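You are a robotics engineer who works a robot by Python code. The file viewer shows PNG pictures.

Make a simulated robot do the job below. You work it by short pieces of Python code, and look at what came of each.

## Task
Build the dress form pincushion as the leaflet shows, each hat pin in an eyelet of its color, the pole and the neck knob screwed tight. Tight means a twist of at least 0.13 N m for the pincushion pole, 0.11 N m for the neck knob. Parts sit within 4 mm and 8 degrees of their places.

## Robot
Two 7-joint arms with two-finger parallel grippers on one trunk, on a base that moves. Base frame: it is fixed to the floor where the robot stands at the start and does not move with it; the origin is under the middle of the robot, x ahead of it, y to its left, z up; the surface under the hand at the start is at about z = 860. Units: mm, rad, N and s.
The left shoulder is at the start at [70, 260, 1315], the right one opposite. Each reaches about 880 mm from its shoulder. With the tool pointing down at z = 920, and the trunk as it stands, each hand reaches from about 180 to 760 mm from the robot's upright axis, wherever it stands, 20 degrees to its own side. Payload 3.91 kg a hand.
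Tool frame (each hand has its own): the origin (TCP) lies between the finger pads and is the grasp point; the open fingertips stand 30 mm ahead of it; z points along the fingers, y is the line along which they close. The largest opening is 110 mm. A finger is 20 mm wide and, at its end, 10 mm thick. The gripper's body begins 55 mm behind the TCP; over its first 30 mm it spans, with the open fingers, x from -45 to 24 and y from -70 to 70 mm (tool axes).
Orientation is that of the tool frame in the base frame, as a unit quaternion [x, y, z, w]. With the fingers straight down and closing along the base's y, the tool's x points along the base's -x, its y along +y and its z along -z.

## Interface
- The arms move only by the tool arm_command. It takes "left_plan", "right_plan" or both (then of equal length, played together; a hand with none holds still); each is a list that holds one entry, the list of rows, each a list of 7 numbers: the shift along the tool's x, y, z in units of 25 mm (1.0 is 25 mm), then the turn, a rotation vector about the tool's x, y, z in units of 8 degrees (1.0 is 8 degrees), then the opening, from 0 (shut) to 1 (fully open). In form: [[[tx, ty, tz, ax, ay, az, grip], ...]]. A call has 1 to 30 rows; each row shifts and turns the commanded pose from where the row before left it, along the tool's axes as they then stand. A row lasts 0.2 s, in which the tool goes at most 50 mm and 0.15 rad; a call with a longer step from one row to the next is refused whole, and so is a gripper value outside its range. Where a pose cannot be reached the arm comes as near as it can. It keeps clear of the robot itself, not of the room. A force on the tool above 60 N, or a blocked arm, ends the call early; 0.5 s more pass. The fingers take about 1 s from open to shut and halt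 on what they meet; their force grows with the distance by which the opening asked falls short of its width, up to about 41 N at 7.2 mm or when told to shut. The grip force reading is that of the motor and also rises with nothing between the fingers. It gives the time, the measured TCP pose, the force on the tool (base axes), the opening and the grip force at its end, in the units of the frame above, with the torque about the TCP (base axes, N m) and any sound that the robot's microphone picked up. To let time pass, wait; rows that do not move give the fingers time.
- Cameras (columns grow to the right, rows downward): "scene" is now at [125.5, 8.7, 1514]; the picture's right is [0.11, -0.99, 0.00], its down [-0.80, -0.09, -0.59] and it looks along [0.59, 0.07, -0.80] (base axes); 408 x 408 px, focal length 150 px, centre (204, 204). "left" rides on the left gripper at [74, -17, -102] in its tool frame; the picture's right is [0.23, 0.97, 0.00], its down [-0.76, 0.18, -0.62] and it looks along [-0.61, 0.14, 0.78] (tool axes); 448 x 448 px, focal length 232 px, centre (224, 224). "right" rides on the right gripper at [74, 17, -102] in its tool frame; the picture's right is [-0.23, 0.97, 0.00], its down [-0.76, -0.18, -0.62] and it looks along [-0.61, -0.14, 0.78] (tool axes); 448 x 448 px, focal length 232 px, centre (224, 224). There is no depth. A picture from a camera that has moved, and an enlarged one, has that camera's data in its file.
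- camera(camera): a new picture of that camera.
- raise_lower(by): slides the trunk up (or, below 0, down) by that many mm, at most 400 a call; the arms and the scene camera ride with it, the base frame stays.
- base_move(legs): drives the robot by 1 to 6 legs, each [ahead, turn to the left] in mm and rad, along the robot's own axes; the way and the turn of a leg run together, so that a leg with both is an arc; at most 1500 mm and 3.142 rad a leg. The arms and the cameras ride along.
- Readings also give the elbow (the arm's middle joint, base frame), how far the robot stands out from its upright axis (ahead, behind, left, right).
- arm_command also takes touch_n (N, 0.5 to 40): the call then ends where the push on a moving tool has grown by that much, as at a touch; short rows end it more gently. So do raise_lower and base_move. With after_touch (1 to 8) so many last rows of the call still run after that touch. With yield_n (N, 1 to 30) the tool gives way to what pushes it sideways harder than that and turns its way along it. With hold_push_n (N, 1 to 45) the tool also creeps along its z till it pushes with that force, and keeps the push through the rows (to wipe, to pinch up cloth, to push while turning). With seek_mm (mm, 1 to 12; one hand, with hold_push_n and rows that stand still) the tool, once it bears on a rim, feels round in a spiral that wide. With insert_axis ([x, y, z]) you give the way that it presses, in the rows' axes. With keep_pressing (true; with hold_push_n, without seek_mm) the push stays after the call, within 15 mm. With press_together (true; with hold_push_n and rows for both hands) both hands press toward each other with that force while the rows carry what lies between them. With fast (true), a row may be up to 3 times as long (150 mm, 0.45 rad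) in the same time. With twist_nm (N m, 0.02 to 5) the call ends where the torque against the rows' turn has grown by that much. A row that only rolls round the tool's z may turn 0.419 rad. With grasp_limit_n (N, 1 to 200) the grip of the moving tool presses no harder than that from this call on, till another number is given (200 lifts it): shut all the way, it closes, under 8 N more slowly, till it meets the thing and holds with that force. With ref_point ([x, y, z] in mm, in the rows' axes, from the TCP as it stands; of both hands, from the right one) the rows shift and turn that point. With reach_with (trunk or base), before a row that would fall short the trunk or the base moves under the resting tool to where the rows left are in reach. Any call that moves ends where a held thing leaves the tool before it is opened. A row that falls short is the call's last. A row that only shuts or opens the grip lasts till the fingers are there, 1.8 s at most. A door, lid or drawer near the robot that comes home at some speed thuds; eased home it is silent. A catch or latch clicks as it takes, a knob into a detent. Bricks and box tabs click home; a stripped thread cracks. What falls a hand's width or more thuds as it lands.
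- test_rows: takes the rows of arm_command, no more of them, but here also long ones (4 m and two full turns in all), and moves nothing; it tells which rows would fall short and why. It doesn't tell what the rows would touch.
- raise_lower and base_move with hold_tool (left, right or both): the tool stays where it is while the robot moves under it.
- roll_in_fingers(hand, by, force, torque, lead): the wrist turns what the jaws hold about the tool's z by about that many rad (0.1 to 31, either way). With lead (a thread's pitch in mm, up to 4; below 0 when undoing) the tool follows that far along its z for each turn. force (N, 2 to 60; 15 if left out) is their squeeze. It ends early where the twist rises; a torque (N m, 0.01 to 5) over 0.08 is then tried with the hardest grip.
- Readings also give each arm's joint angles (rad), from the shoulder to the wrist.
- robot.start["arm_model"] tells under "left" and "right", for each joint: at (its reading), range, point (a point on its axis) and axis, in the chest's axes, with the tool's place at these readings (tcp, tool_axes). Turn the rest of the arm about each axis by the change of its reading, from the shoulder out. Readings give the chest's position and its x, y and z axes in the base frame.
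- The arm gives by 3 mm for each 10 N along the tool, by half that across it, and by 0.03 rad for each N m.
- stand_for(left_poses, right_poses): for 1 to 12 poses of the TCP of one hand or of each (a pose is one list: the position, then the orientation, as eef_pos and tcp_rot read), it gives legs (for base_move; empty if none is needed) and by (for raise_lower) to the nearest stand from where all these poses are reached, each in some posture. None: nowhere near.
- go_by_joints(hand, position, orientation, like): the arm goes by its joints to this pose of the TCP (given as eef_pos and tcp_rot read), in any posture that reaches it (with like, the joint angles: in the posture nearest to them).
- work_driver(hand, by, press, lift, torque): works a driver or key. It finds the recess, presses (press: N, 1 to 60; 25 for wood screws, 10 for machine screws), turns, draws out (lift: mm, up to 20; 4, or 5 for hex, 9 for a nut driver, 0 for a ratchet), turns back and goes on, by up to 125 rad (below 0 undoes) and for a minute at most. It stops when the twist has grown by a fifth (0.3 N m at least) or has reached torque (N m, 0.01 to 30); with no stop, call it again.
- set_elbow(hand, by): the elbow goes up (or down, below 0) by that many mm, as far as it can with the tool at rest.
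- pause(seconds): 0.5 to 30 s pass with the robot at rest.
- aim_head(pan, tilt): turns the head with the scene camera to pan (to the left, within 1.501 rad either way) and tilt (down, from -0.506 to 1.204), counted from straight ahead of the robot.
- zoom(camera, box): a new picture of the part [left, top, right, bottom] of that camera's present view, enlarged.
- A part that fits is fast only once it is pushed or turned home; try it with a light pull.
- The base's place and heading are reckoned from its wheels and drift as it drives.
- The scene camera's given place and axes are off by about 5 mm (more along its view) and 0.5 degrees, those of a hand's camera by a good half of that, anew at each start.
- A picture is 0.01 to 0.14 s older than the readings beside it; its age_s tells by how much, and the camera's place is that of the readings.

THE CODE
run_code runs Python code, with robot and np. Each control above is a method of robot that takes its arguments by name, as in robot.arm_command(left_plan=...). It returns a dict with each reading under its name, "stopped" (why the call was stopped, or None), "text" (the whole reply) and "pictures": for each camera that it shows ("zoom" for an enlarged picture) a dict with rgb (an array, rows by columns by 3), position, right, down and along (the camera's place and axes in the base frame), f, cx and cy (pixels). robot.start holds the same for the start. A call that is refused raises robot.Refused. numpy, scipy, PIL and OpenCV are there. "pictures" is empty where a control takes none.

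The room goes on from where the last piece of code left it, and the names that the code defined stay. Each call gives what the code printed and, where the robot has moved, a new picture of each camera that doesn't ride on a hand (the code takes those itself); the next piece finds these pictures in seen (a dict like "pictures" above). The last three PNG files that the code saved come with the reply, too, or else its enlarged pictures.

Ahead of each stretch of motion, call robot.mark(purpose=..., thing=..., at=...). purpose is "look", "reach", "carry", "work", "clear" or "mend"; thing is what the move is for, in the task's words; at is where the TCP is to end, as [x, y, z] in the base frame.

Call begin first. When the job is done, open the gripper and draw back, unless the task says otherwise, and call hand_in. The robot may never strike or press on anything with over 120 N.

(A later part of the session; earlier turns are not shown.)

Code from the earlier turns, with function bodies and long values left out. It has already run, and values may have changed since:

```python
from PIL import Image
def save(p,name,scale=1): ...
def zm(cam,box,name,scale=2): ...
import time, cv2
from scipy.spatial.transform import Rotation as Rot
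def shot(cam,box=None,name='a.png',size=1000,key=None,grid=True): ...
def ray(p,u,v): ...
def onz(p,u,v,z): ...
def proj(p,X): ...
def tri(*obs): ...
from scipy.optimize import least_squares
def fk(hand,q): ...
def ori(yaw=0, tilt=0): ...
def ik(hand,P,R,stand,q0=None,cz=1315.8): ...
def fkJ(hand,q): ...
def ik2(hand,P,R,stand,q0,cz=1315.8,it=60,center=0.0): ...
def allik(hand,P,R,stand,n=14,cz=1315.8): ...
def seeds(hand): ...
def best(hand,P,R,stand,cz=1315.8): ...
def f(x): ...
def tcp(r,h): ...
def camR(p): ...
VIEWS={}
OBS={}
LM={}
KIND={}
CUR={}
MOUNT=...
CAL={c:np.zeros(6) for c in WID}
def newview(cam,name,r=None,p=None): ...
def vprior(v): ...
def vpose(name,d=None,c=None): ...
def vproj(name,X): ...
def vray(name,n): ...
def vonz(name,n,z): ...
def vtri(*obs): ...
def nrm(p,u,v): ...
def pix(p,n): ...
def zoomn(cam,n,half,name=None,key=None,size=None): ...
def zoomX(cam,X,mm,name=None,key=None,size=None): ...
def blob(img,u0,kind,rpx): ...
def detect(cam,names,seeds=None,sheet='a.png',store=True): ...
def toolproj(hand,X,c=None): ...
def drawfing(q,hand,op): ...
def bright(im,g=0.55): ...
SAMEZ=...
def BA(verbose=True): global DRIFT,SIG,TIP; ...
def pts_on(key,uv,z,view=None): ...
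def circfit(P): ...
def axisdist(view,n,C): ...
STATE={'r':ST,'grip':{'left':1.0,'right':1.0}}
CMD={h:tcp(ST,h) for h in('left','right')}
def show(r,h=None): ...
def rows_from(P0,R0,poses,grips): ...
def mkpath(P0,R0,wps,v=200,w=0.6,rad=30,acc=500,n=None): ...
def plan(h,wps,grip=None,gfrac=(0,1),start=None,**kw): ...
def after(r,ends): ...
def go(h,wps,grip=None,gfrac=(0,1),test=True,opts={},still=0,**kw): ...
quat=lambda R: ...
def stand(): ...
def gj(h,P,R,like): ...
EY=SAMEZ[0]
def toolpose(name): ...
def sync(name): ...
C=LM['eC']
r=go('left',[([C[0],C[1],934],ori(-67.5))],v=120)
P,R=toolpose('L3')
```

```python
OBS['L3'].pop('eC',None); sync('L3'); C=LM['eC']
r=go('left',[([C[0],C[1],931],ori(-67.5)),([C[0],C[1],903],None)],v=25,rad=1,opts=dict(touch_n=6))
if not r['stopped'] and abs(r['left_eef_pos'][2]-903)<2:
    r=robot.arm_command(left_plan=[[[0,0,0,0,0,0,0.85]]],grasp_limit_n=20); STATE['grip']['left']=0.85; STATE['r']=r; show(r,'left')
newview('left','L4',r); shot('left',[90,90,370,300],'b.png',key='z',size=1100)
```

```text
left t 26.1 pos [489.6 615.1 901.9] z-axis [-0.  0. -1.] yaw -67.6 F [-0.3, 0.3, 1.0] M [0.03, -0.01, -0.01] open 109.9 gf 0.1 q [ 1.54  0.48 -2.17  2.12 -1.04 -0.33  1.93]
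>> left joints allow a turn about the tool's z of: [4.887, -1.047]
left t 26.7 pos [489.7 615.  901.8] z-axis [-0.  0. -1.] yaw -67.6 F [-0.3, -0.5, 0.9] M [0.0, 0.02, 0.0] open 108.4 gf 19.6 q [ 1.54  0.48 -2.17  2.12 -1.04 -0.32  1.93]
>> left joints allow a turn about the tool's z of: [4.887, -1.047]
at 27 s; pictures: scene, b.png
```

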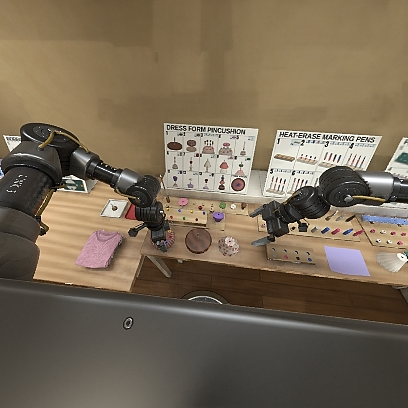

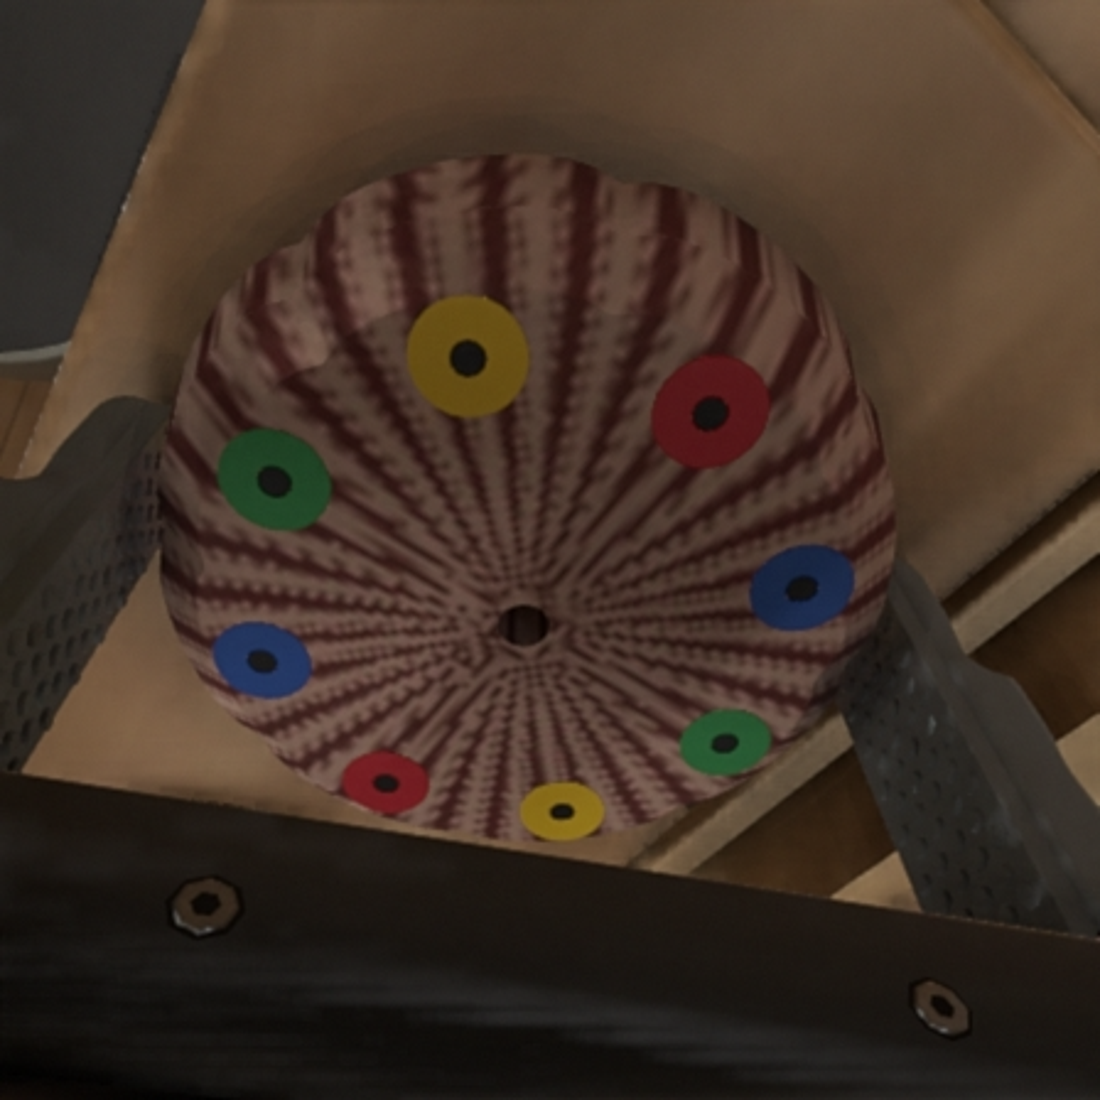

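```python
CUSH={k:np.r_[LM[k][:2]-np.mean([LM[j][:2] for j in EY],0),0.] for k in EY}
def fitrigid(obsl,model,P0,R0=np.eye(3),tiltsig=0.05):
    def f(x):
        R=Rot.from_rotvec(x[3:]*.01).as_matrix()@R0; out=[]
        for name,ob in obsl:
            ks=list(ob); X=np.array([R@model[k]+x[:3] for k in ks]); dist=np.linalg.norm(X-vpose(name)[0],axis=1)
            out.append(((vproj(name,X)-np.array([ob[k] for k in ks]))*dist[:,None]/0.1).ravel())
        out.append(x[3:5]*.01/tiltsig); return np.concatenate(out)
    s=least_squares(f,np.r_[P0,0,0,0]); return s.x[:3],Rot.from_rotvec(s.x[3:]*.01).as_matrix()@R0,np.sqrt((s.fun**2).mean())*0.1
ob=detect('left',EY,sheet=None,store=False); Pc,Rc,e=fitrigid([('L4',ob)],CUSH,LM['eC']); P,R=toolpose('L4')
cin=R.T@(Pc-P); print(len(ob),Pc,Rot.from_matrix(Rc).as_rotvec(degrees=True),e,'in tool',cin)
S_=LM['stud']; R=ori(-67.5); tgt=np.array([S_[0],S_[1],S_[2]+7+40])-R@cin; print(tgt)
robot.mark(purpose='carry',thing='cushion onto the base stud',at=[float(tgt[0]),float(tgt[1]),919])
P0=CMD['left'][0]
r=go('left',[([P0[0],P0[1],tgt[2]+6],R),(tgt+[0,0,6],None),(tgt,None)],v=160,rad=30,still=2)
newview('left','L5',r); newview('right','R5',r)
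shot('left',None,'a.png',key='z',size=1000); zoomX('right',[501,456,940],75,'b.png','zR',1000)
```

```text
8 [488.71 615.32 899.48] [-0.05  0.04  0.03] 0.010472717296364372 in tool [ 1.06 -0.11  3.23]
[501.33 455.58 985.76]
left t 29.2 pos [501.9 455.6 986.7] z-axis [-0. -0. -1.] yaw -67.6 F [-0.1, 1.4, -1.1] M [-0.04, 0.0, 0.01] open 108.4 gf 19.8 q [ 1.7   0.07 -2.    2.03 -1.13 -0.06  2.29]
>> left joints allow a turn about the tool's z of: [5.411, -0.698]
at 29 s; pictures: scene, a.png, b.png
```

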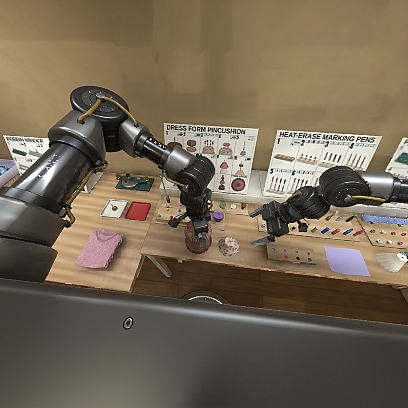

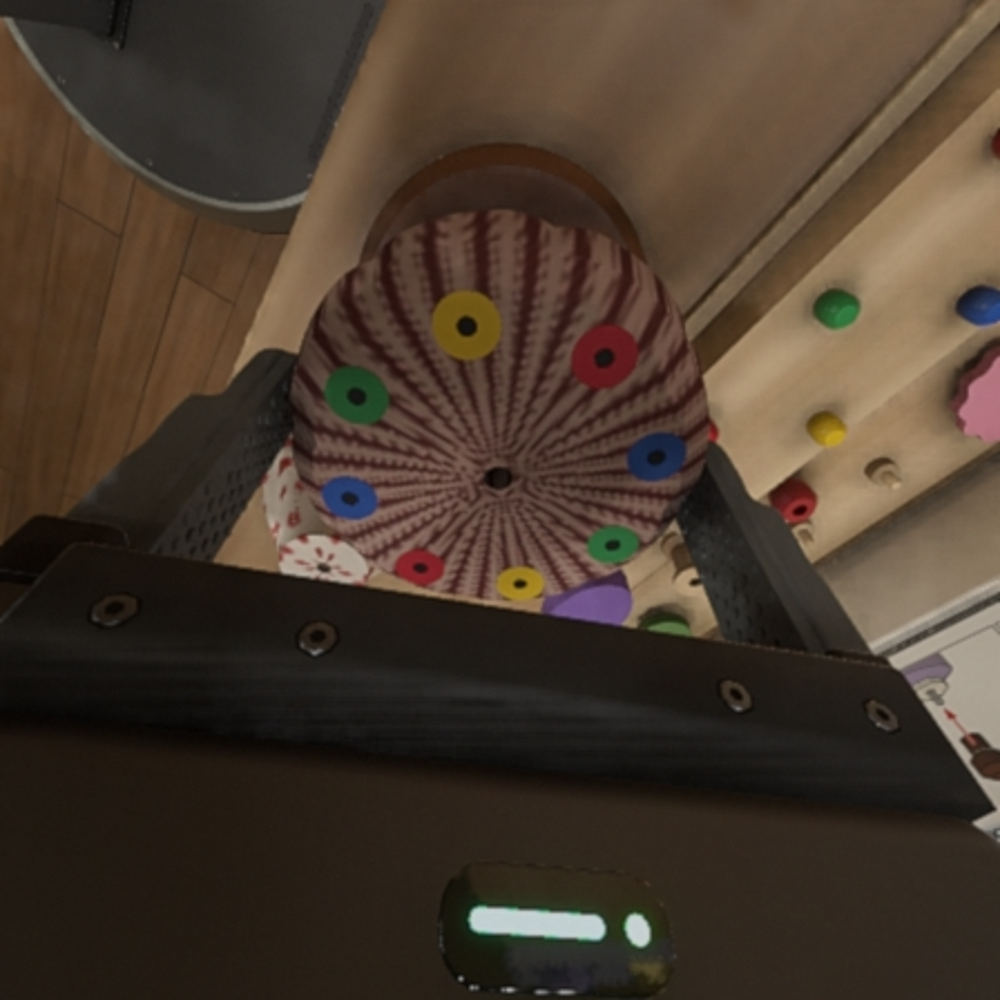

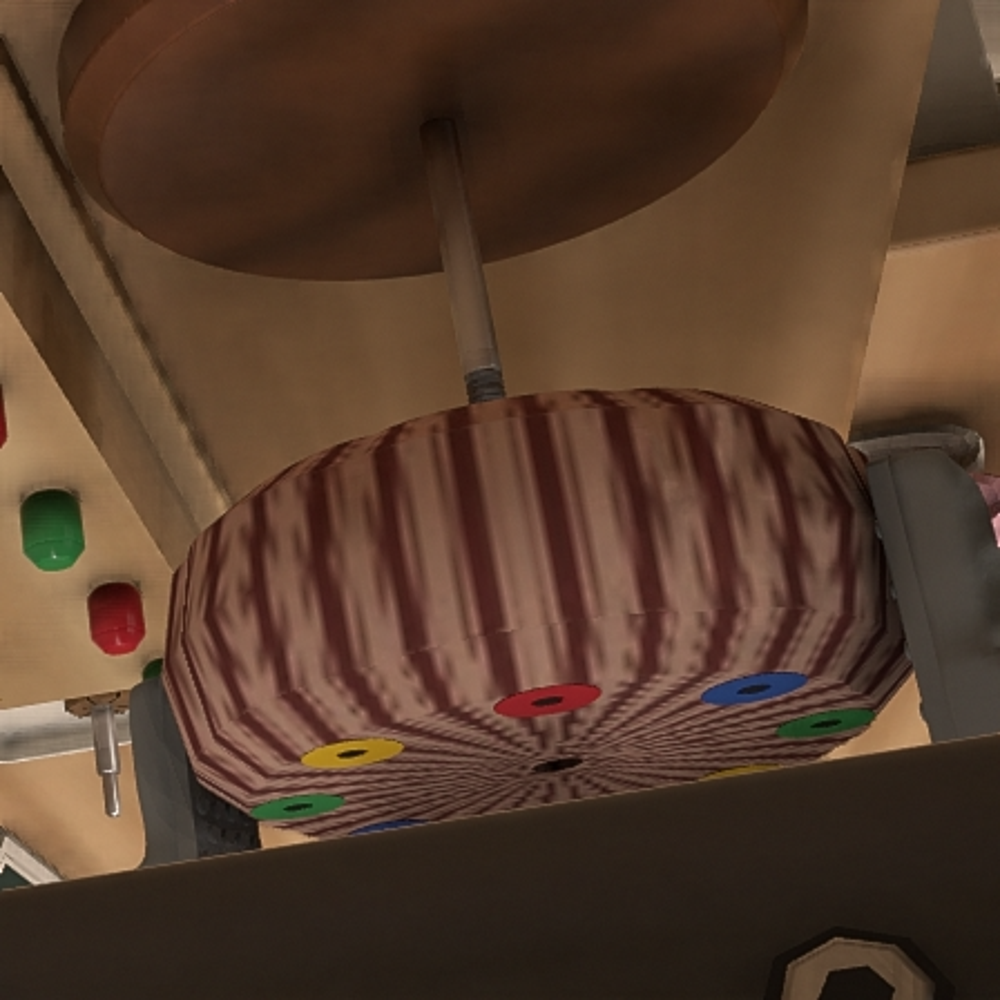

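```python
P,R=toolpose('L5'); Pc=P+R@cin
for k in EY: LM[k+'h']=Pc+CUSH[k]; KIND[k+'h']=('hole',2.0)
detect('left',[k+'h' for k in EY]+['pG1','pY1','bead','skirt'],sheet='a.png')
detect('right',['pR1','pG1','pR2','pY1','pB2','pY2','bod','skirt'],sheet='b.png')
for k,u in {'eR1':(547.5,701.5),'eY1':(352,753.5),'eG1':(297,806.5),'eB2':(754.5,689.5),'eG2':(825.5,723.5)}.items(): OBS['R5'][k+'h']=nrm('zR',*u)
SAMEZ.append([k+'h' for k in EY]); BA()
Pc,Rc,e=fitrigid([(n,{k[:-1]:v for k,v in OBS[n].items() if k.endswith('h')}) for n in('L5','R5')],CUSH,Pc); print(Pc,Rot.from_matrix(Rc).as_rotvec(degrees=True),e,'stud',LM['stud'])
print('bottom centre',Pc-Rc@[0,0,40],'tool',toolpose('L5')[0])
def circ(C,r,z,n=100):
    th=np.linspace(0,2*np.pi,n); return np.c_[C[0]+r*np.cos(th),C[1]+r*np.sin(th),th*0+z]
def draw(q,curves,name,g=None):
    im=q['rgb'].copy() if g is None else bright(q['rgb'],g)
    for i,c in enumerate(curves):
        u=pix(q,vproj(q['view'],np.array(c))); cv2.polylines(im,[np.round((u-.5)*16).astype(np.int32)],False,[(255,255,0),(0,255,255),(255,0,255),(0,255,0)][i%4],1,cv2.LINE_AA,4)
    Image.fromarray(im).save(name)
q=zoomX('left',LM['stud']*[1,1,0]+[0,0,876],70,None,'z',1000); draw(q,[circ(LM['stud'],54,875.6),circ(LM['stud'],59,871),circ(LM['stud'],59,860)],'c.png',0.7)
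```

```text
cost 78.4 dof 259 drift [ 2.64 -3.16  1.78] tip [-0.31  0.58]
scene [ 1.34  1.19  4.55 -0.23  0.51  0.17] +- [1.26 1.42 1.31 0.23 0.22 0.19]
left [ 0.91 -1.64  3.81  0.49 -0.32 -0.01] +- [0.27 0.49 0.65 0.16 0.14 0.12]
right [ 0.73 -1.29 -1.38  0.02 -0.38  0.14] +- [0.29 0.47 0.7  0.12 0.14 0.12]
L0 rms mm 0.35 worst pR2 0.63 d [-0.09 -0.17  0.08  0.04 -0.02 -0.01]
S0 rms mm 0.49 worst bead 1.50 d [-0.2  -0.    0.23 -0.04 -0.02  0.01]
L2 rms mm 0.07 worst pG2 0.19 d [-0.37 -0.44 -0.5   0.09 -0.1   0.06]
R2 rms mm 0.10 worst pB2 0.23 d [-0.3   0.3  -0.16 -0.08 -0.08 -0.04]
L3 rms mm 0.11 worst pG2 0.33 d [ 0.57  0.22  0.17 -0.    0.05 -0.08]
L5 rms mm 0.07 worst pG1 0.19 d [-0.61 -0.8   0.15  0.16 -0.07  0.03]
R5 rms mm 0.07 worst pB2 0.16 d [-0.38  0.22 -0.09 -0.11 -0.08 -0.03]
[500.58 455.86 981.86] [-0.45  0.07 -0.06] 0.03563074010539081 stud [500.92 456.49 935.56]
bottom centre [500.53 455.55 941.86] tool [501.15 454.96 985.2 ]
at 29 s; pictures: a.png, b.png, c.png
```

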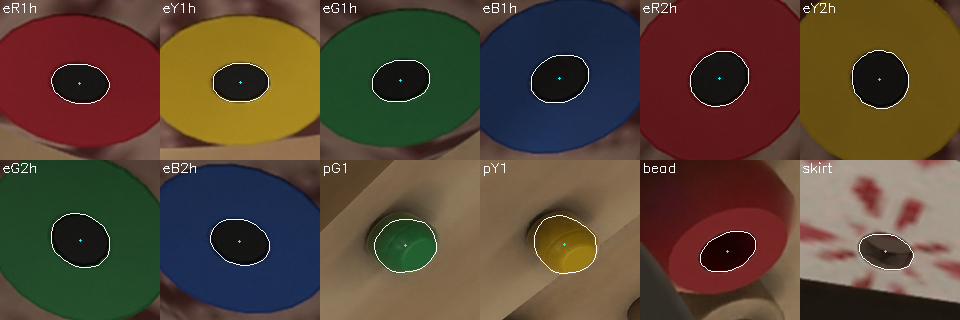

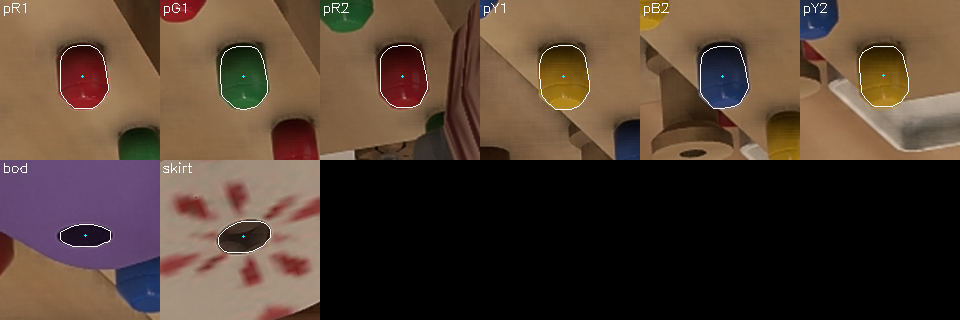

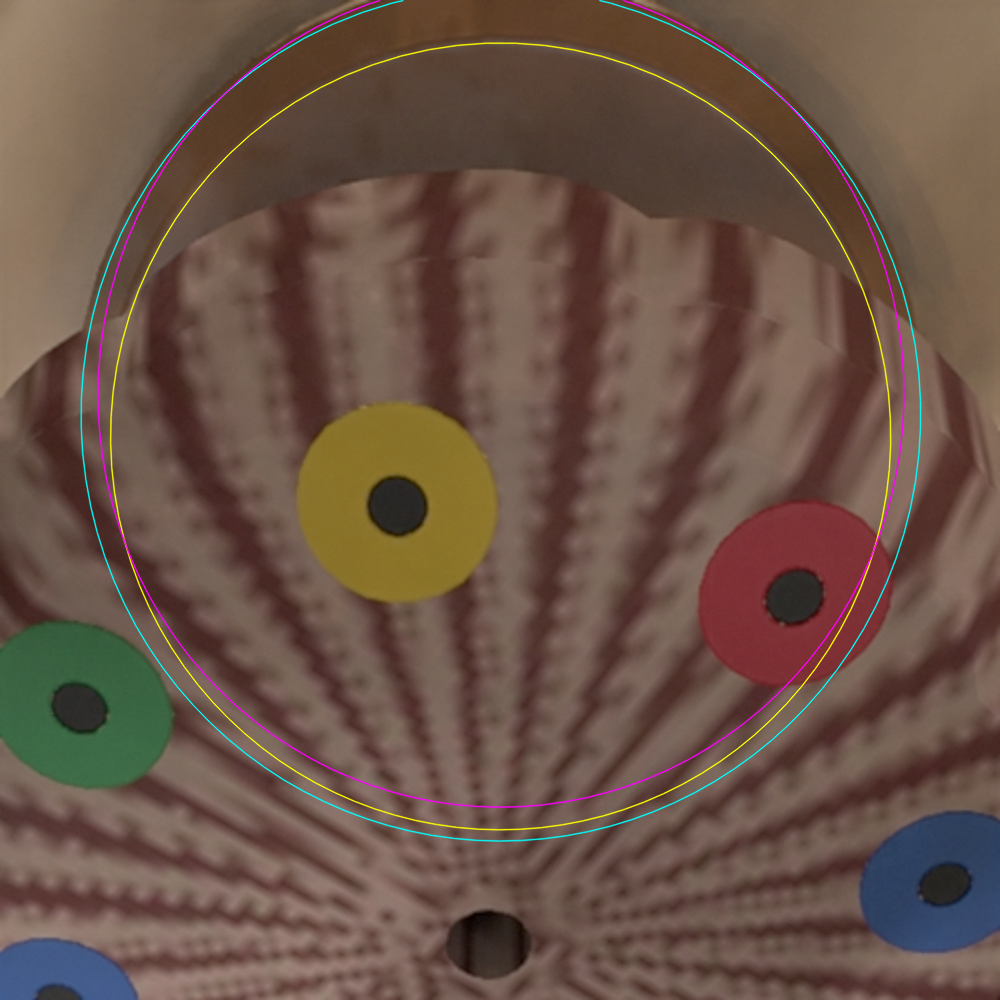

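```python
sync('L5'); P,R=toolpose('L5'); bin_=R.T@(Pc-Rc@[0,0,40]-P); Rt=ori(-67.5); S_=LM['stud']
T=lambda z:np.array([S_[0],S_[1],z])-Rt@bin_
r=go('left',[(T(939),Rt),(T(873),None)],v=25,rad=1,opts=dict(touch_n=5))
newview('left','L6',r); newview('right','R6',r)
shot('left',[90,90,370,300],'a.png',key='z',size=1000); zoomX('right',[501,456,905],75,'b.png','zR',1000)
```

```text
left t 33.0 pos [500.3 455.1 919.2] z-axis [ 0.01 -0.   -1.  ] yaw -67.7 F [0.6, 1.1, 1.9] M [0.02, 0.01, 0.01] open 108.4 gf 20.1 q [ 1.56  0.05 -2.07  1.92 -1.1  -0.18  2.2 ]
STOPPED: stopped in row 15 (left hand): the force on the tool changed by as much as was asked; the commanded pose now lies on the row's line, as far along as the tool got
>> left joints allow a turn about the tool's z of: [5.236, -0.873]
>> stopped in row 15 (left hand): the force on the tool changed by as much as was asked; the commanded pose now lies on the row's line, as far along as the tool got
at 33 s; pictures: scene, a.png, b.png
```

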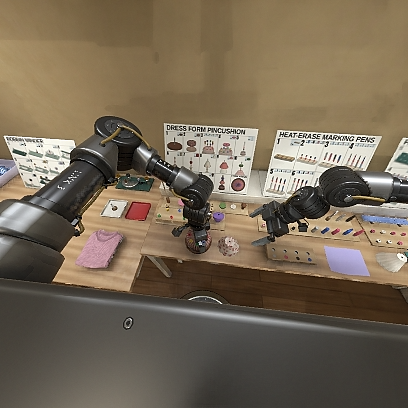

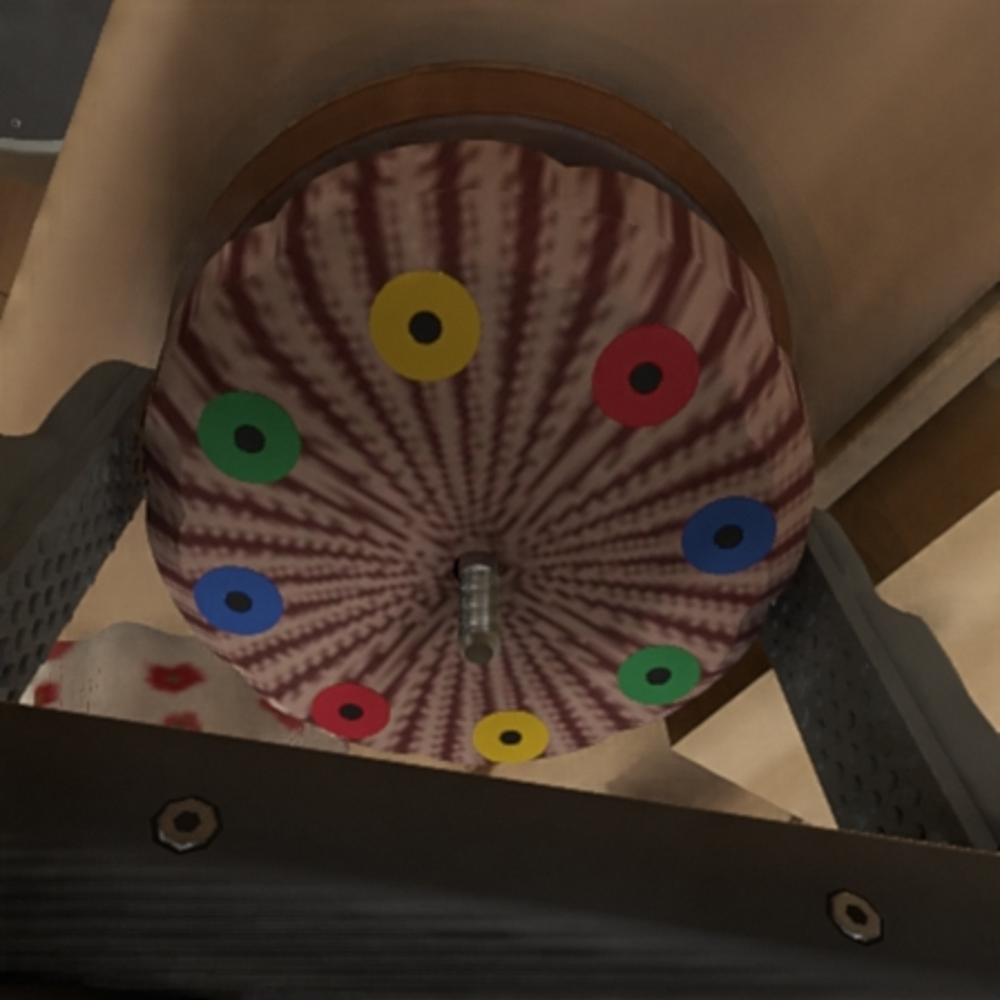

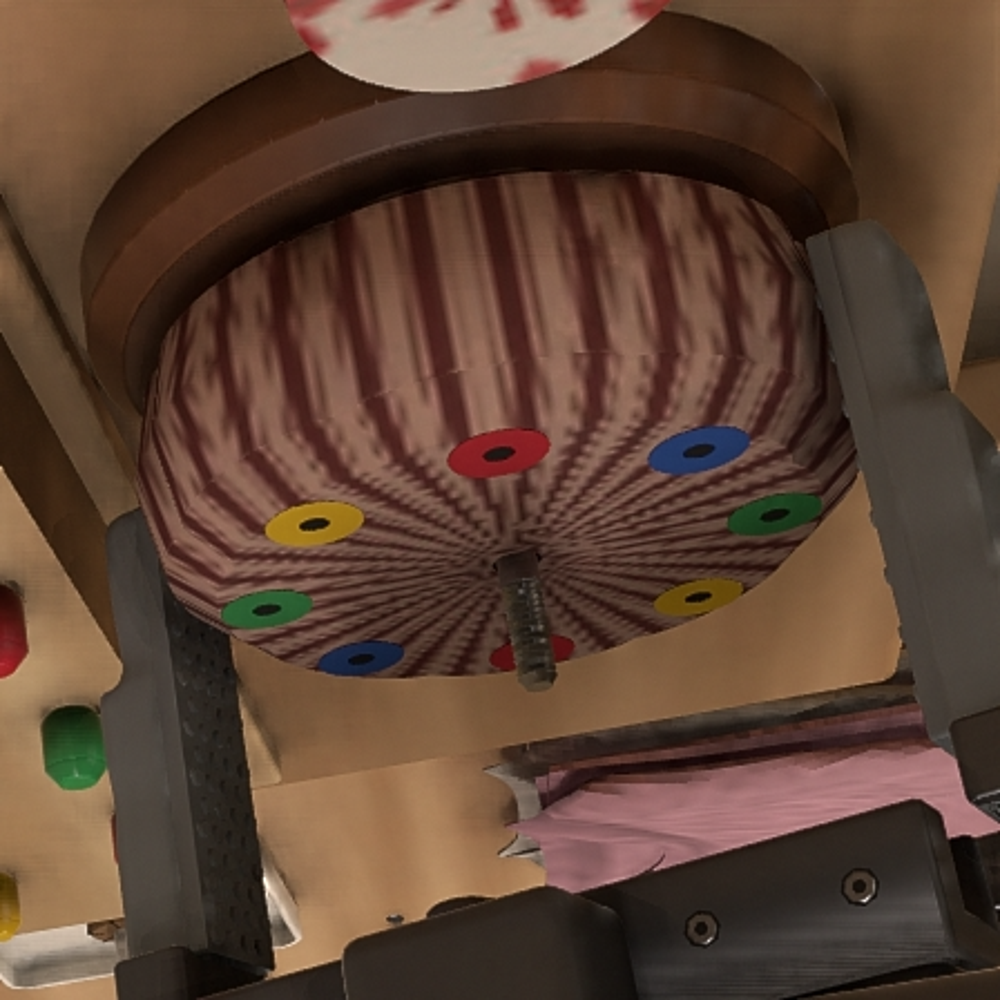

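```python
def grip(h,mm,limit=None,n=1):
    g=mm/110; kw={} if limit is None else dict(grasp_limit_n=limit)
    r=robot.arm_command(**{h+'_plan':[[[0,0,0,0,0,0,g]]*n]},**kw); STATE['grip'][h]=g; STATE['r']=r; show(r,h); return r
RP_=ori(-67.5)
robot.mark(purpose='clear',thing='cushion',at=[500,455,975])
r=grip('left',110)
pn=LM['pR1']; P0=CMD['left'][0]
robot.mark(purpose='reach',thing='red hat pin',at=[float(pn[0]),float(pn[1]),928])
r=go('left',[([P0[0],P0[1],985],RP_),([pn[0],pn[1],985],None),([pn[0],pn[1],948],None)],grip=22/110,gfrac=(0.33,1),v=110,rad=22)
newview('left','L7',r); newview('right','R7',r)
shot('left',None,'a.png',key='z',size=1000); zoomX('right',[545,465,915],90,'b.png','zR',1000)
```

```text
left t 33.5 pos [500.1 455.5 919.4] z-axis [ 0.01 -0.   -1.  ] yaw -67.6 F [-0.1, 1.0, -0.5] M [-0.03, -0.03, 0.0] open 110.0 gf 0.1 q [ 1.56  0.05 -2.07  1.92 -1.1  -0.19  2.2 ]
>> left joints allow a turn about the tool's z of: [5.236, -0.873]
left t 36.0 pos [587.8 476.2 947.1] z-axis [-0.    0.01 -1.  ] yaw -67.7 F [-0.8, -0.8, 0.2] M [0.01, 0.03, 0.01] open 65.1 gf 0.1 q [ 1.62  0.11 -2.06  1.69 -1.1   0.    1.93]
>> left joints allow a turn about the tool's z of: [5.061, -1.047]
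at 38 s; pictures: scene, a.png, b.png
```

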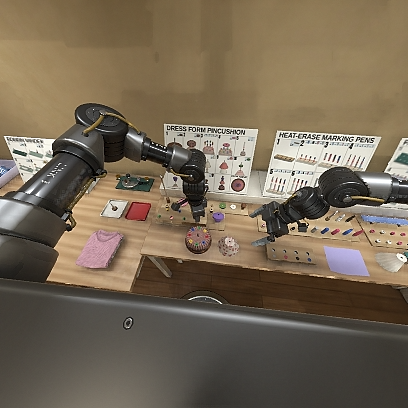

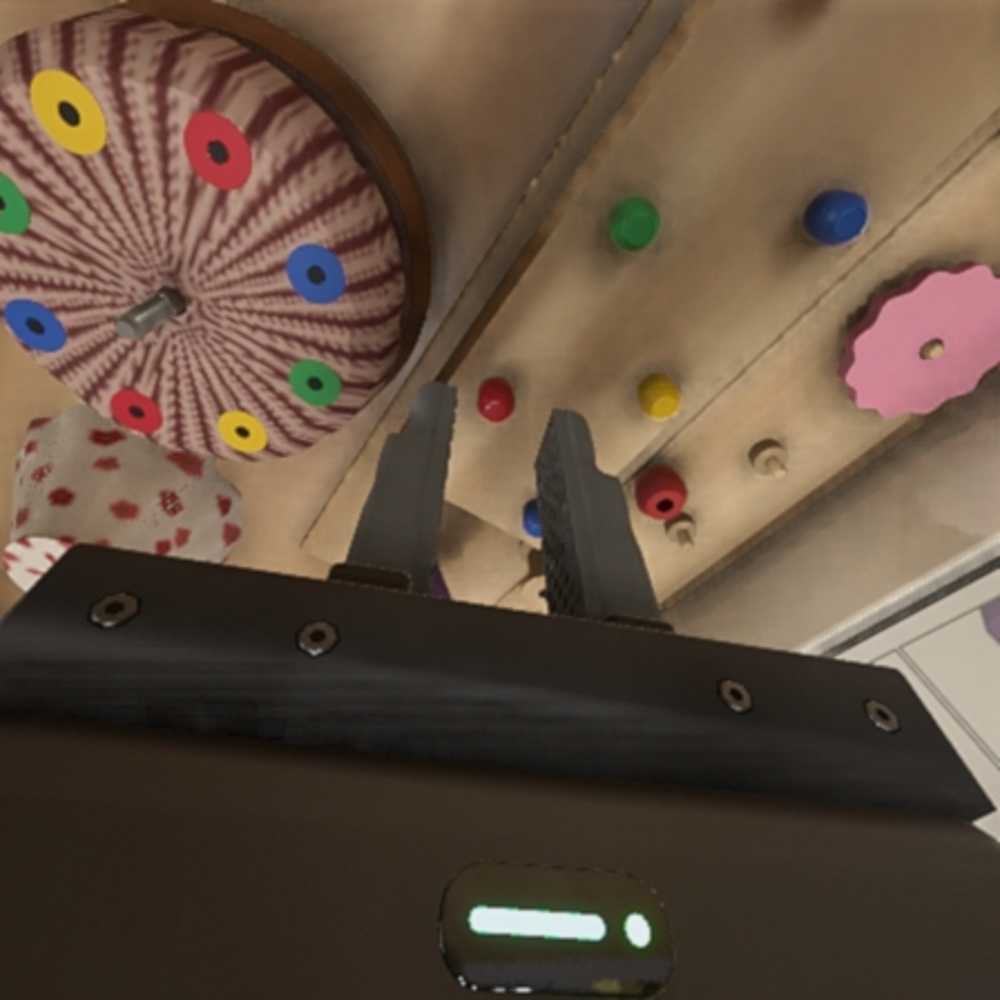

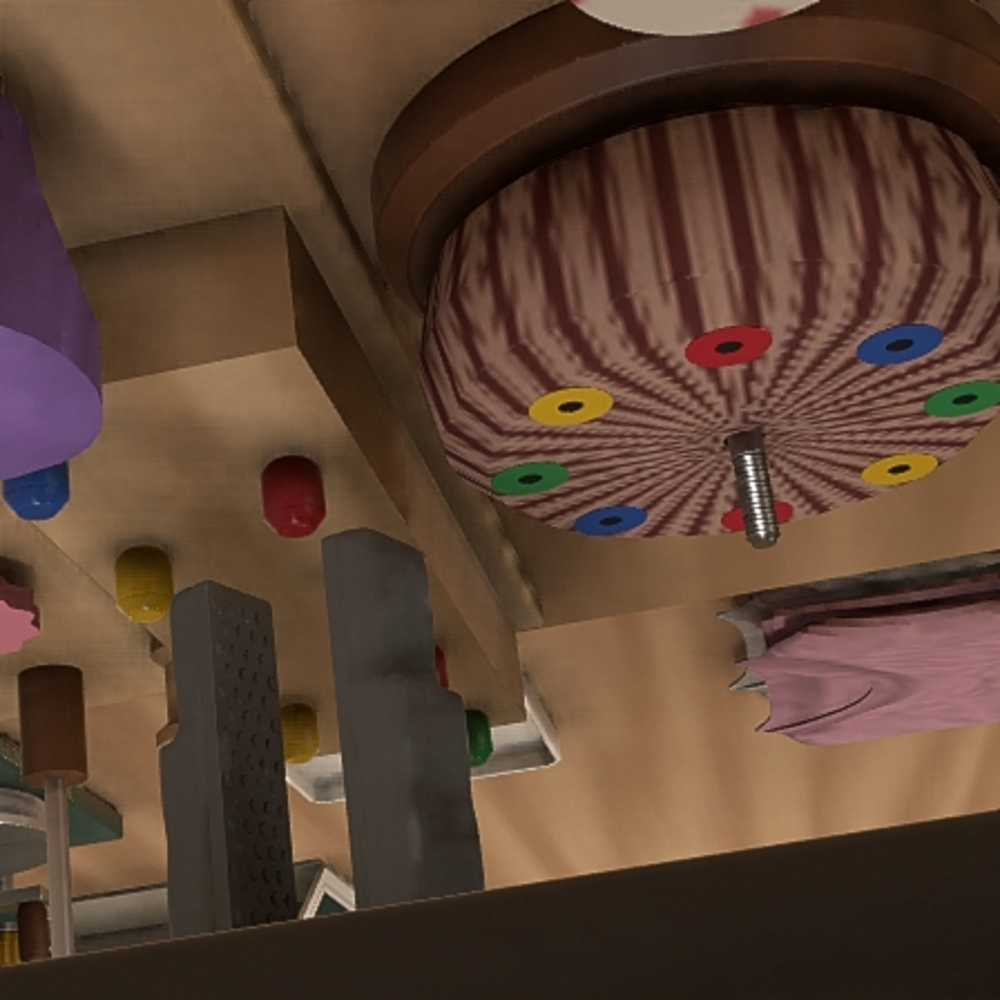

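```python
for k in EY: LM[k+'b']=np.array([LM['stud'][0],LM['stud'][1],915.7])+CUSH[k]; KIND[k+'b']=('hole',2.0)
SAMEZ.append([k+'b' for k in EY])
detect('left',[k+'b' for k in EY if k!='eG2']+['pR1','pG1','pY1','pB2','bead'],sheet='a.png')
detect('right',['pR1','pY1','bod','skirt'],sheet='b.png')
for k,u in {'eR1':(729.5,346.5),'eY1':(571,406.5),'eG1':(530.5,479),'eB1':(611,520.5),'eB2':(899.5,345),'eG2':(965.5,399.5),'eY2':(899.5,469)}.items(): OBS['R7'][k+'b']=nrm('zR',*u)
OBS['R7']['stud']=nrm('zR',763.5,544)
t0=time.time(); BA(); print(time.time()-t0)
for k in EY: print(k,LM[k+'b'])
print('stud',LM['stud'],'blk',vtri(('R7',nrm('zR',297,348)),('R1',OBS['R1']['blk_fr'])))
P,R=toolpose('L7'); print(P,R[:,2].round(4),'pin',LM['pR1'],'in tool',R.T@(LM['pR1']-P))
print('head top/bottom',axisdist('R7',nrm('zR',297,530),LM['pR1']),axisdist('R7',nrm('zR',291,470),LM['pR1']),axisdist('R7',nrm('zR',262,500),LM['pR1']),axisdist('R7',nrm('zR',325,495),LM['pR1']))
```

```text
cost 86.8 dof 291 drift [ 2.78 -3.23  1.77] tip [-0.3   0.59]
scene [ 1.35  0.88  4.53 -0.28  0.52  0.19] +- [1.25 1.4  1.28 0.23 0.21 0.19]
left [ 0.96 -1.76  3.79  0.43 -0.36  0.  ] +- [0.26 0.47 0.61 0.15 0.13 0.11]
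right [ 0.78 -1.25 -1.42  0.03 -0.41  0.13] +- [0.28 0.46 0.68 0.11 0.13 0.11]
L2 rms mm 0.07 worst pG2 0.18 d [-0.37 -0.48 -0.48  0.1  -0.11  0.06]
R2 rms mm 0.09 worst pB2 0.20 d [-0.19  0.26 -0.14 -0.08 -0.06 -0.02]
L3 rms mm 0.10 worst pG2 0.31 d [ 0.56  0.21  0.21  0.01  0.03 -0.08]
L5 rms mm 0.06 worst pG1 0.20 d [-0.65 -0.83  0.21  0.15 -0.09  0.05]
R5 rms mm 0.07 worst pY2 0.13 d [-0.26  0.18 -0.06 -0.11 -0.07 -0.01]
L7 rms mm 0.08 worst pB2 0.22 d [-0.03 -0.08 -0.18 -0.05 -0.   -0.01]
R7 rms mm 0.08 worst pY1 0.20 d [-0.31  0.21 -0.12 -0.07 -0.06 -0.07]
2.7118194103240967
eR1 [500.83 418.91 915.89]
eY1 [527.67 429.9  915.95]
eG1 [538.84 456.56 916.  ]
eB1 [527.86 483.29 915.95]
eR2 [501.08 494.47 915.94]
eY2 [474.27 483.51 915.95]
eG2 [463.01 456.98 915.94]
eB2 [474.17 430.12 915.93]
stud [500.88 456.47 935.59] blk (array([572.18, 428.99, 896.18]), [0.0, 0.0])
[587.26 475.23 947.85] [-0.    0.01 -1.  ] pin [586.09 475.53 903.02] in tool [ 0.35 -0.94 44.83]
head top/bottom (0.1, 909.6) (0.0, 897.2) (6.0, 902.9) (6.0, 903.1)
at 38 s; pictures: a.png, b.png
```

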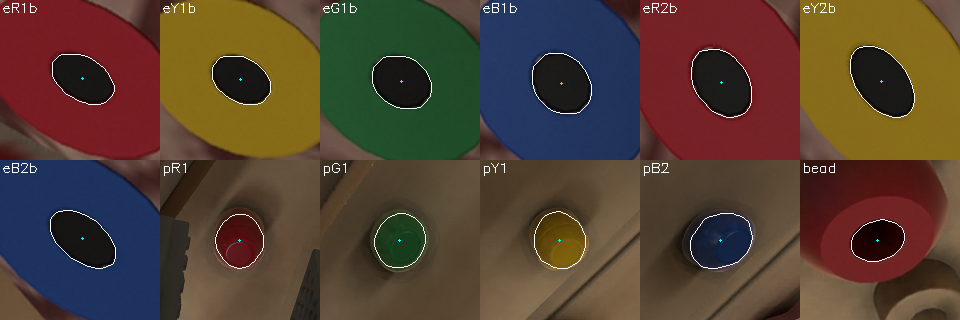

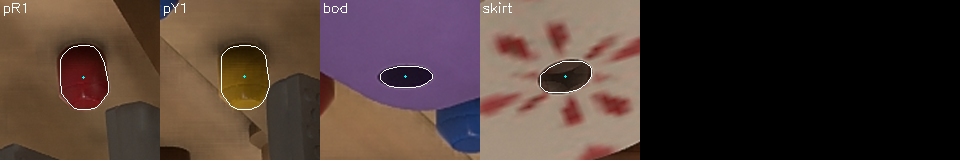

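```python
np.set_printoptions(precision=3,suppress=True,linewidth=180)
sync('L7'); pn=LM['pR1']
r=go('left',[([pn[0],pn[1],928],RP_)],v=60)
r=grip('left',0,limit=25)
newview('left','L8',r); newview('right','R8',r)
zoomX('left',[pn[0],pn[1],903],30,'a.png','z',800)
e=LM['eR1b']; robot.mark(purpose='carry',thing='red hat pin into a red eyelet',at=[float(e[0]),float(e[1]),948])
if 9<r['left_opening']<13:
    P0=CMD['left'][0]
    r=go('left',[([P0[0],P0[1],1000],None),([e[0],e[1],1000],None),([e[0],e[1],986],None)],v=120,rad=18,acc=350)
    newview('left','L9',r); newview('right','R9',r)
    zoomX('left',[e[0],e[1],935],50,'b.png','zL',1000); zoomX('right',[e[0],e[1],935],50,'c.png','zR',1000)
```

```text
left t 38.7 pos [586.8 475.8 926.7] z-axis [ 0.  0. -1.] yaw -67.3 F [0.2, -0.6, -0.3] M [0.0, 0.01, -0.01] open 22.3 gf 0.1 q [ 1.58  0.12 -2.07  1.66 -1.08 -0.04  1.92]
>> left joints allow a turn about the tool's z of: [5.061, -1.222]
left t 39.7 pos [585.5 476.1 927.8] z-axis [ 0.  0. -1.] yaw -67.3 F [0.4, -0.8, 1.3] M [0.0, 0.01, 0.01] open 11.0 gf 23.5 q [ 1.58  0.12 -2.07  1.67 -1.08 -0.04  1.92]
>> left joints allow a turn about the tool's z of: [5.061, -1.222]
left t 42.2 pos [499.5 419.4 986.8] z-axis [ 0.  0. -1.] yaw -67.3 F [-0.1, 0.5, 0.0] M [0.0, 0.01, 0.0] open 10.9 gf 22.8 q [ 1.68 -0.01 -1.95  1.96 -1.18 -0.04  2.32]
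>> left joints allow a turn about the tool's z of: [5.411, -0.698]
at 42 s; pictures: scene, a.png, b.png, c.png
```

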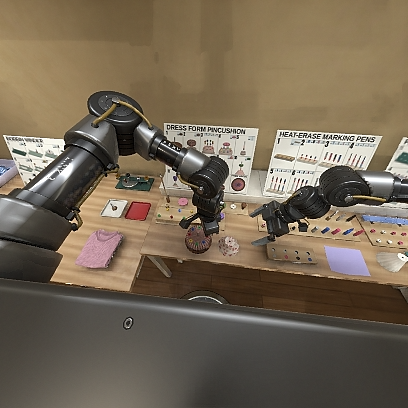

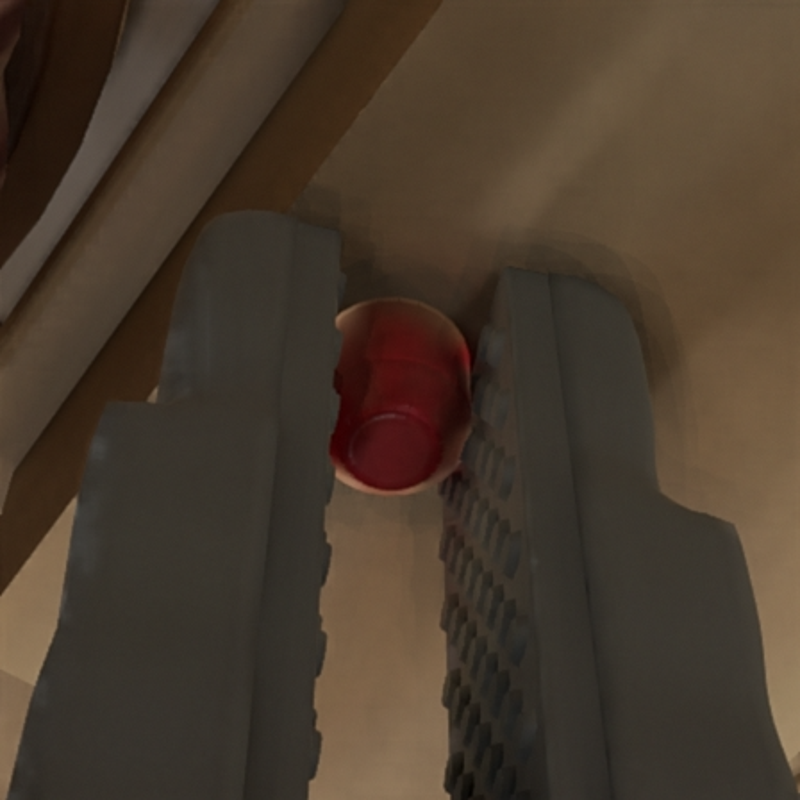

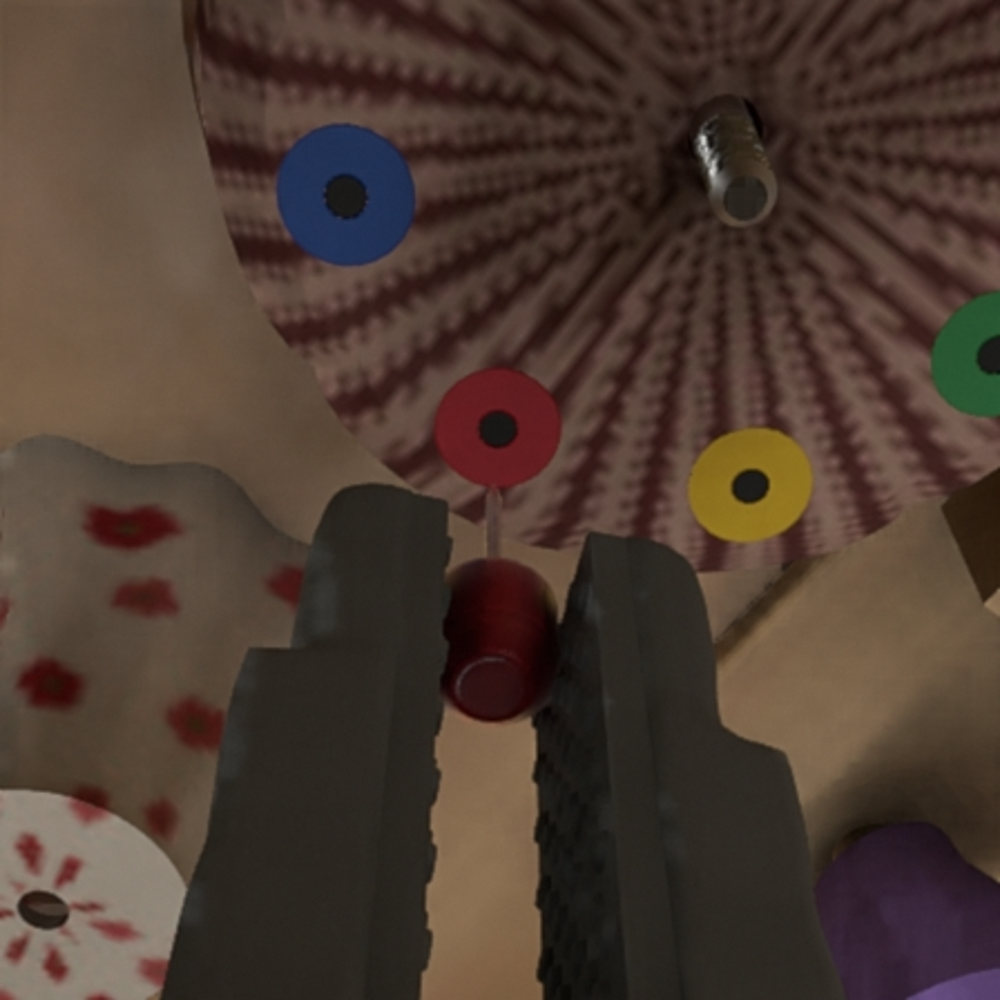

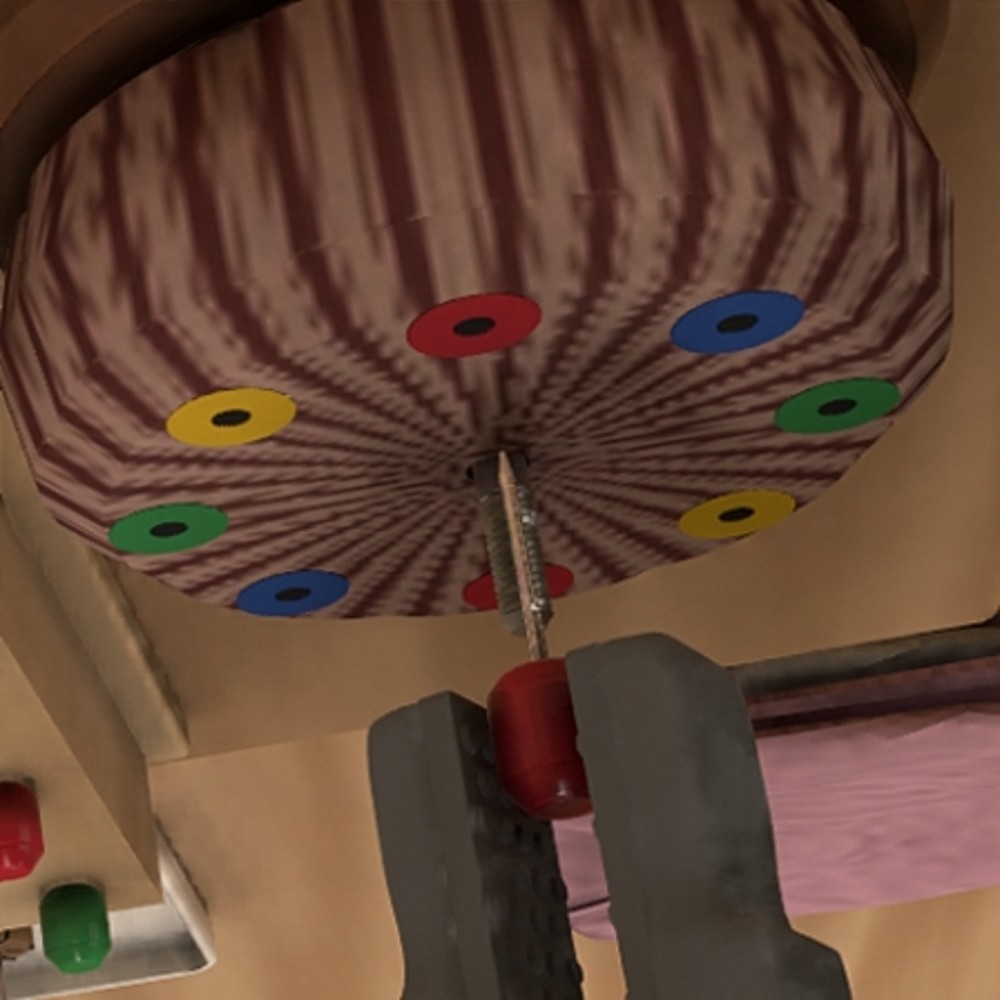

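```python
def pnp(name,verbose=True):
    v=VIEWS[name]; ob=OBS[name]
    for it in range(3):
        ks=list(ob); X=np.array([LM[k] for k in ks]); N=np.array([ob[k] for k in ks]); sg=np.array([0.12 if KIND[k][0]=='hole' else 0.3 for k in ks])
        def f(x):
            d=x*np.array([1,1,1,.01,.01,.01]); P,R=vpose(name,d); q=(X-P)@R
            return np.r_[((q[:,:2]/q[:,2:]-N)*q[:,2:]/sg[:,None]).ravel(),x/np.array([.5,.5,.5,.16,.16,.16])]
        s=least_squares(f,np.zeros(6),loss='soft_l1',f_scale=2); v['d']=s.x*np.array([1,1,1,.01,.01,.01])
        e=np.linalg.norm(s.fun[:-6].reshape(-1,2),axis=1)*sg
        if e.max()>0.9 and len(ks)>2: print('drop',ks[e.argmax()],round(e.max(),2)); ob.pop(ks[e.argmax()])
        else: break
    if verbose: print(name,len(ks),'rms %.2f max %.2f'%(np.sqrt((e**2).mean()),e.max()),'d',s.x.round(2))
EB=[k+'b' for k in EY]
def detect_flat(cam,names):
    # dark eyelet dots seen at a flat angle
    nm=CUR[cam]; out={}
    for k in names:
        z=zoomX(cam,LM[k],20); u0=pix(z,vproj(nm,LM[k])); g=cv2.GaussianBlur(z['rgb'].astype(np.float32),(0,0),0.8).max(2)
        P,R=vpose(nm); rp=2*z['f']/((LM[k]-P)@R)[2]
        yy,xx=np.mgrid[:g.shape[0],:g.shape[1]]; near=np.hypot(xx-u0[0],yy-u0[1])<rp*0.8
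        gs=cv2.GaussianBlur(g,(0,0),rp*0.2); i=np.argmin(np.where(near,gs,1e9)); c=np.array([xx.ravel()[i],yy.ravel()[i]]); r2=np.hypot(xx-c[0],yy-c[1])
        ring=pix(z,vproj(nm,circ(LM[k],4.3,LM[k][2],24)))-u0+c; hi=np.median(g[ring[:,1].astype(int).clip(0,447),ring[:,0].astype(int).clip(0,447)]); lo=gs.ravel()[i]
        m=((g<(lo+hi)/2)&(r2<rp*2.5)).astype(np.uint8); n,lab=cv2.connectedComponents(m); mm=lab==lab[c[1],c[0]]
        ar=cv2.contourArea(pix(z,vproj(nm,circ(LM[k],2,LM[k][2],24))).astype(np.float32))
        if hi-lo>25 and 0.7<mm.sum()/ar<1.35: out[k]=nrm(z,xx[mm].mean()+.5,yy[mm].mean()+.5)
    OBS[nm].update(out); return out
detect('left',EB+['skirt','pR2','pG1'],sheet=None); pnp('L9'); print(list(detect_flat('right',EB))); pnp('R9')
X,res=vtri(('L9',nrm('zL',494,484)),('R9',nrm('zR',503,451))); print('tip',X,res,'eyelet',LM['eR1b'])
H,res=vtri(('L9',nrm('zL',491,686)),('R9',nrm('zR',563,806))); print('head top',H,res,np.linalg.norm(H-X))
P,R=toolpose('L9'); print(P,R[:,2],'tip in tool',R.T@(X-P),R.T@(H-P))
a=zoomX('left',X,10,None,'tL',600); b=zoomX('right',X,10,None,'tR',600)
Image.fromarray(bright(np.hstack([a['rgb'],b['rgb']]),0.7)).save('a.png')
```

```text
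L9 10 rms 0.12 max 0.21 d [ 0.37 -0.93 -0.09 -0.02 -0.08  0.03]
['eR1b', 'eY1b', 'eG1b', 'eB1b', 'eY2b', 'eG2b', 'eB2b']
R9 7 rms 0.06 max 0.10 d [-0.29  0.21 -0.   -0.05 -0.05 -0.01]
tip [500.245 418.997 930.141] [0.07, 0.07] eyelet [500.834 418.913 915.892]
head top [500.539 418.924 967.809] [0.15, 0.15] 37.66900239415954
[500.353 419.643 986.204] [-0.001 -0.002 -1.   ] tip in tool [-0.487 -0.277 56.064] [-0.713 -0.082 18.396]
at 42 s; pictures: a.png
```

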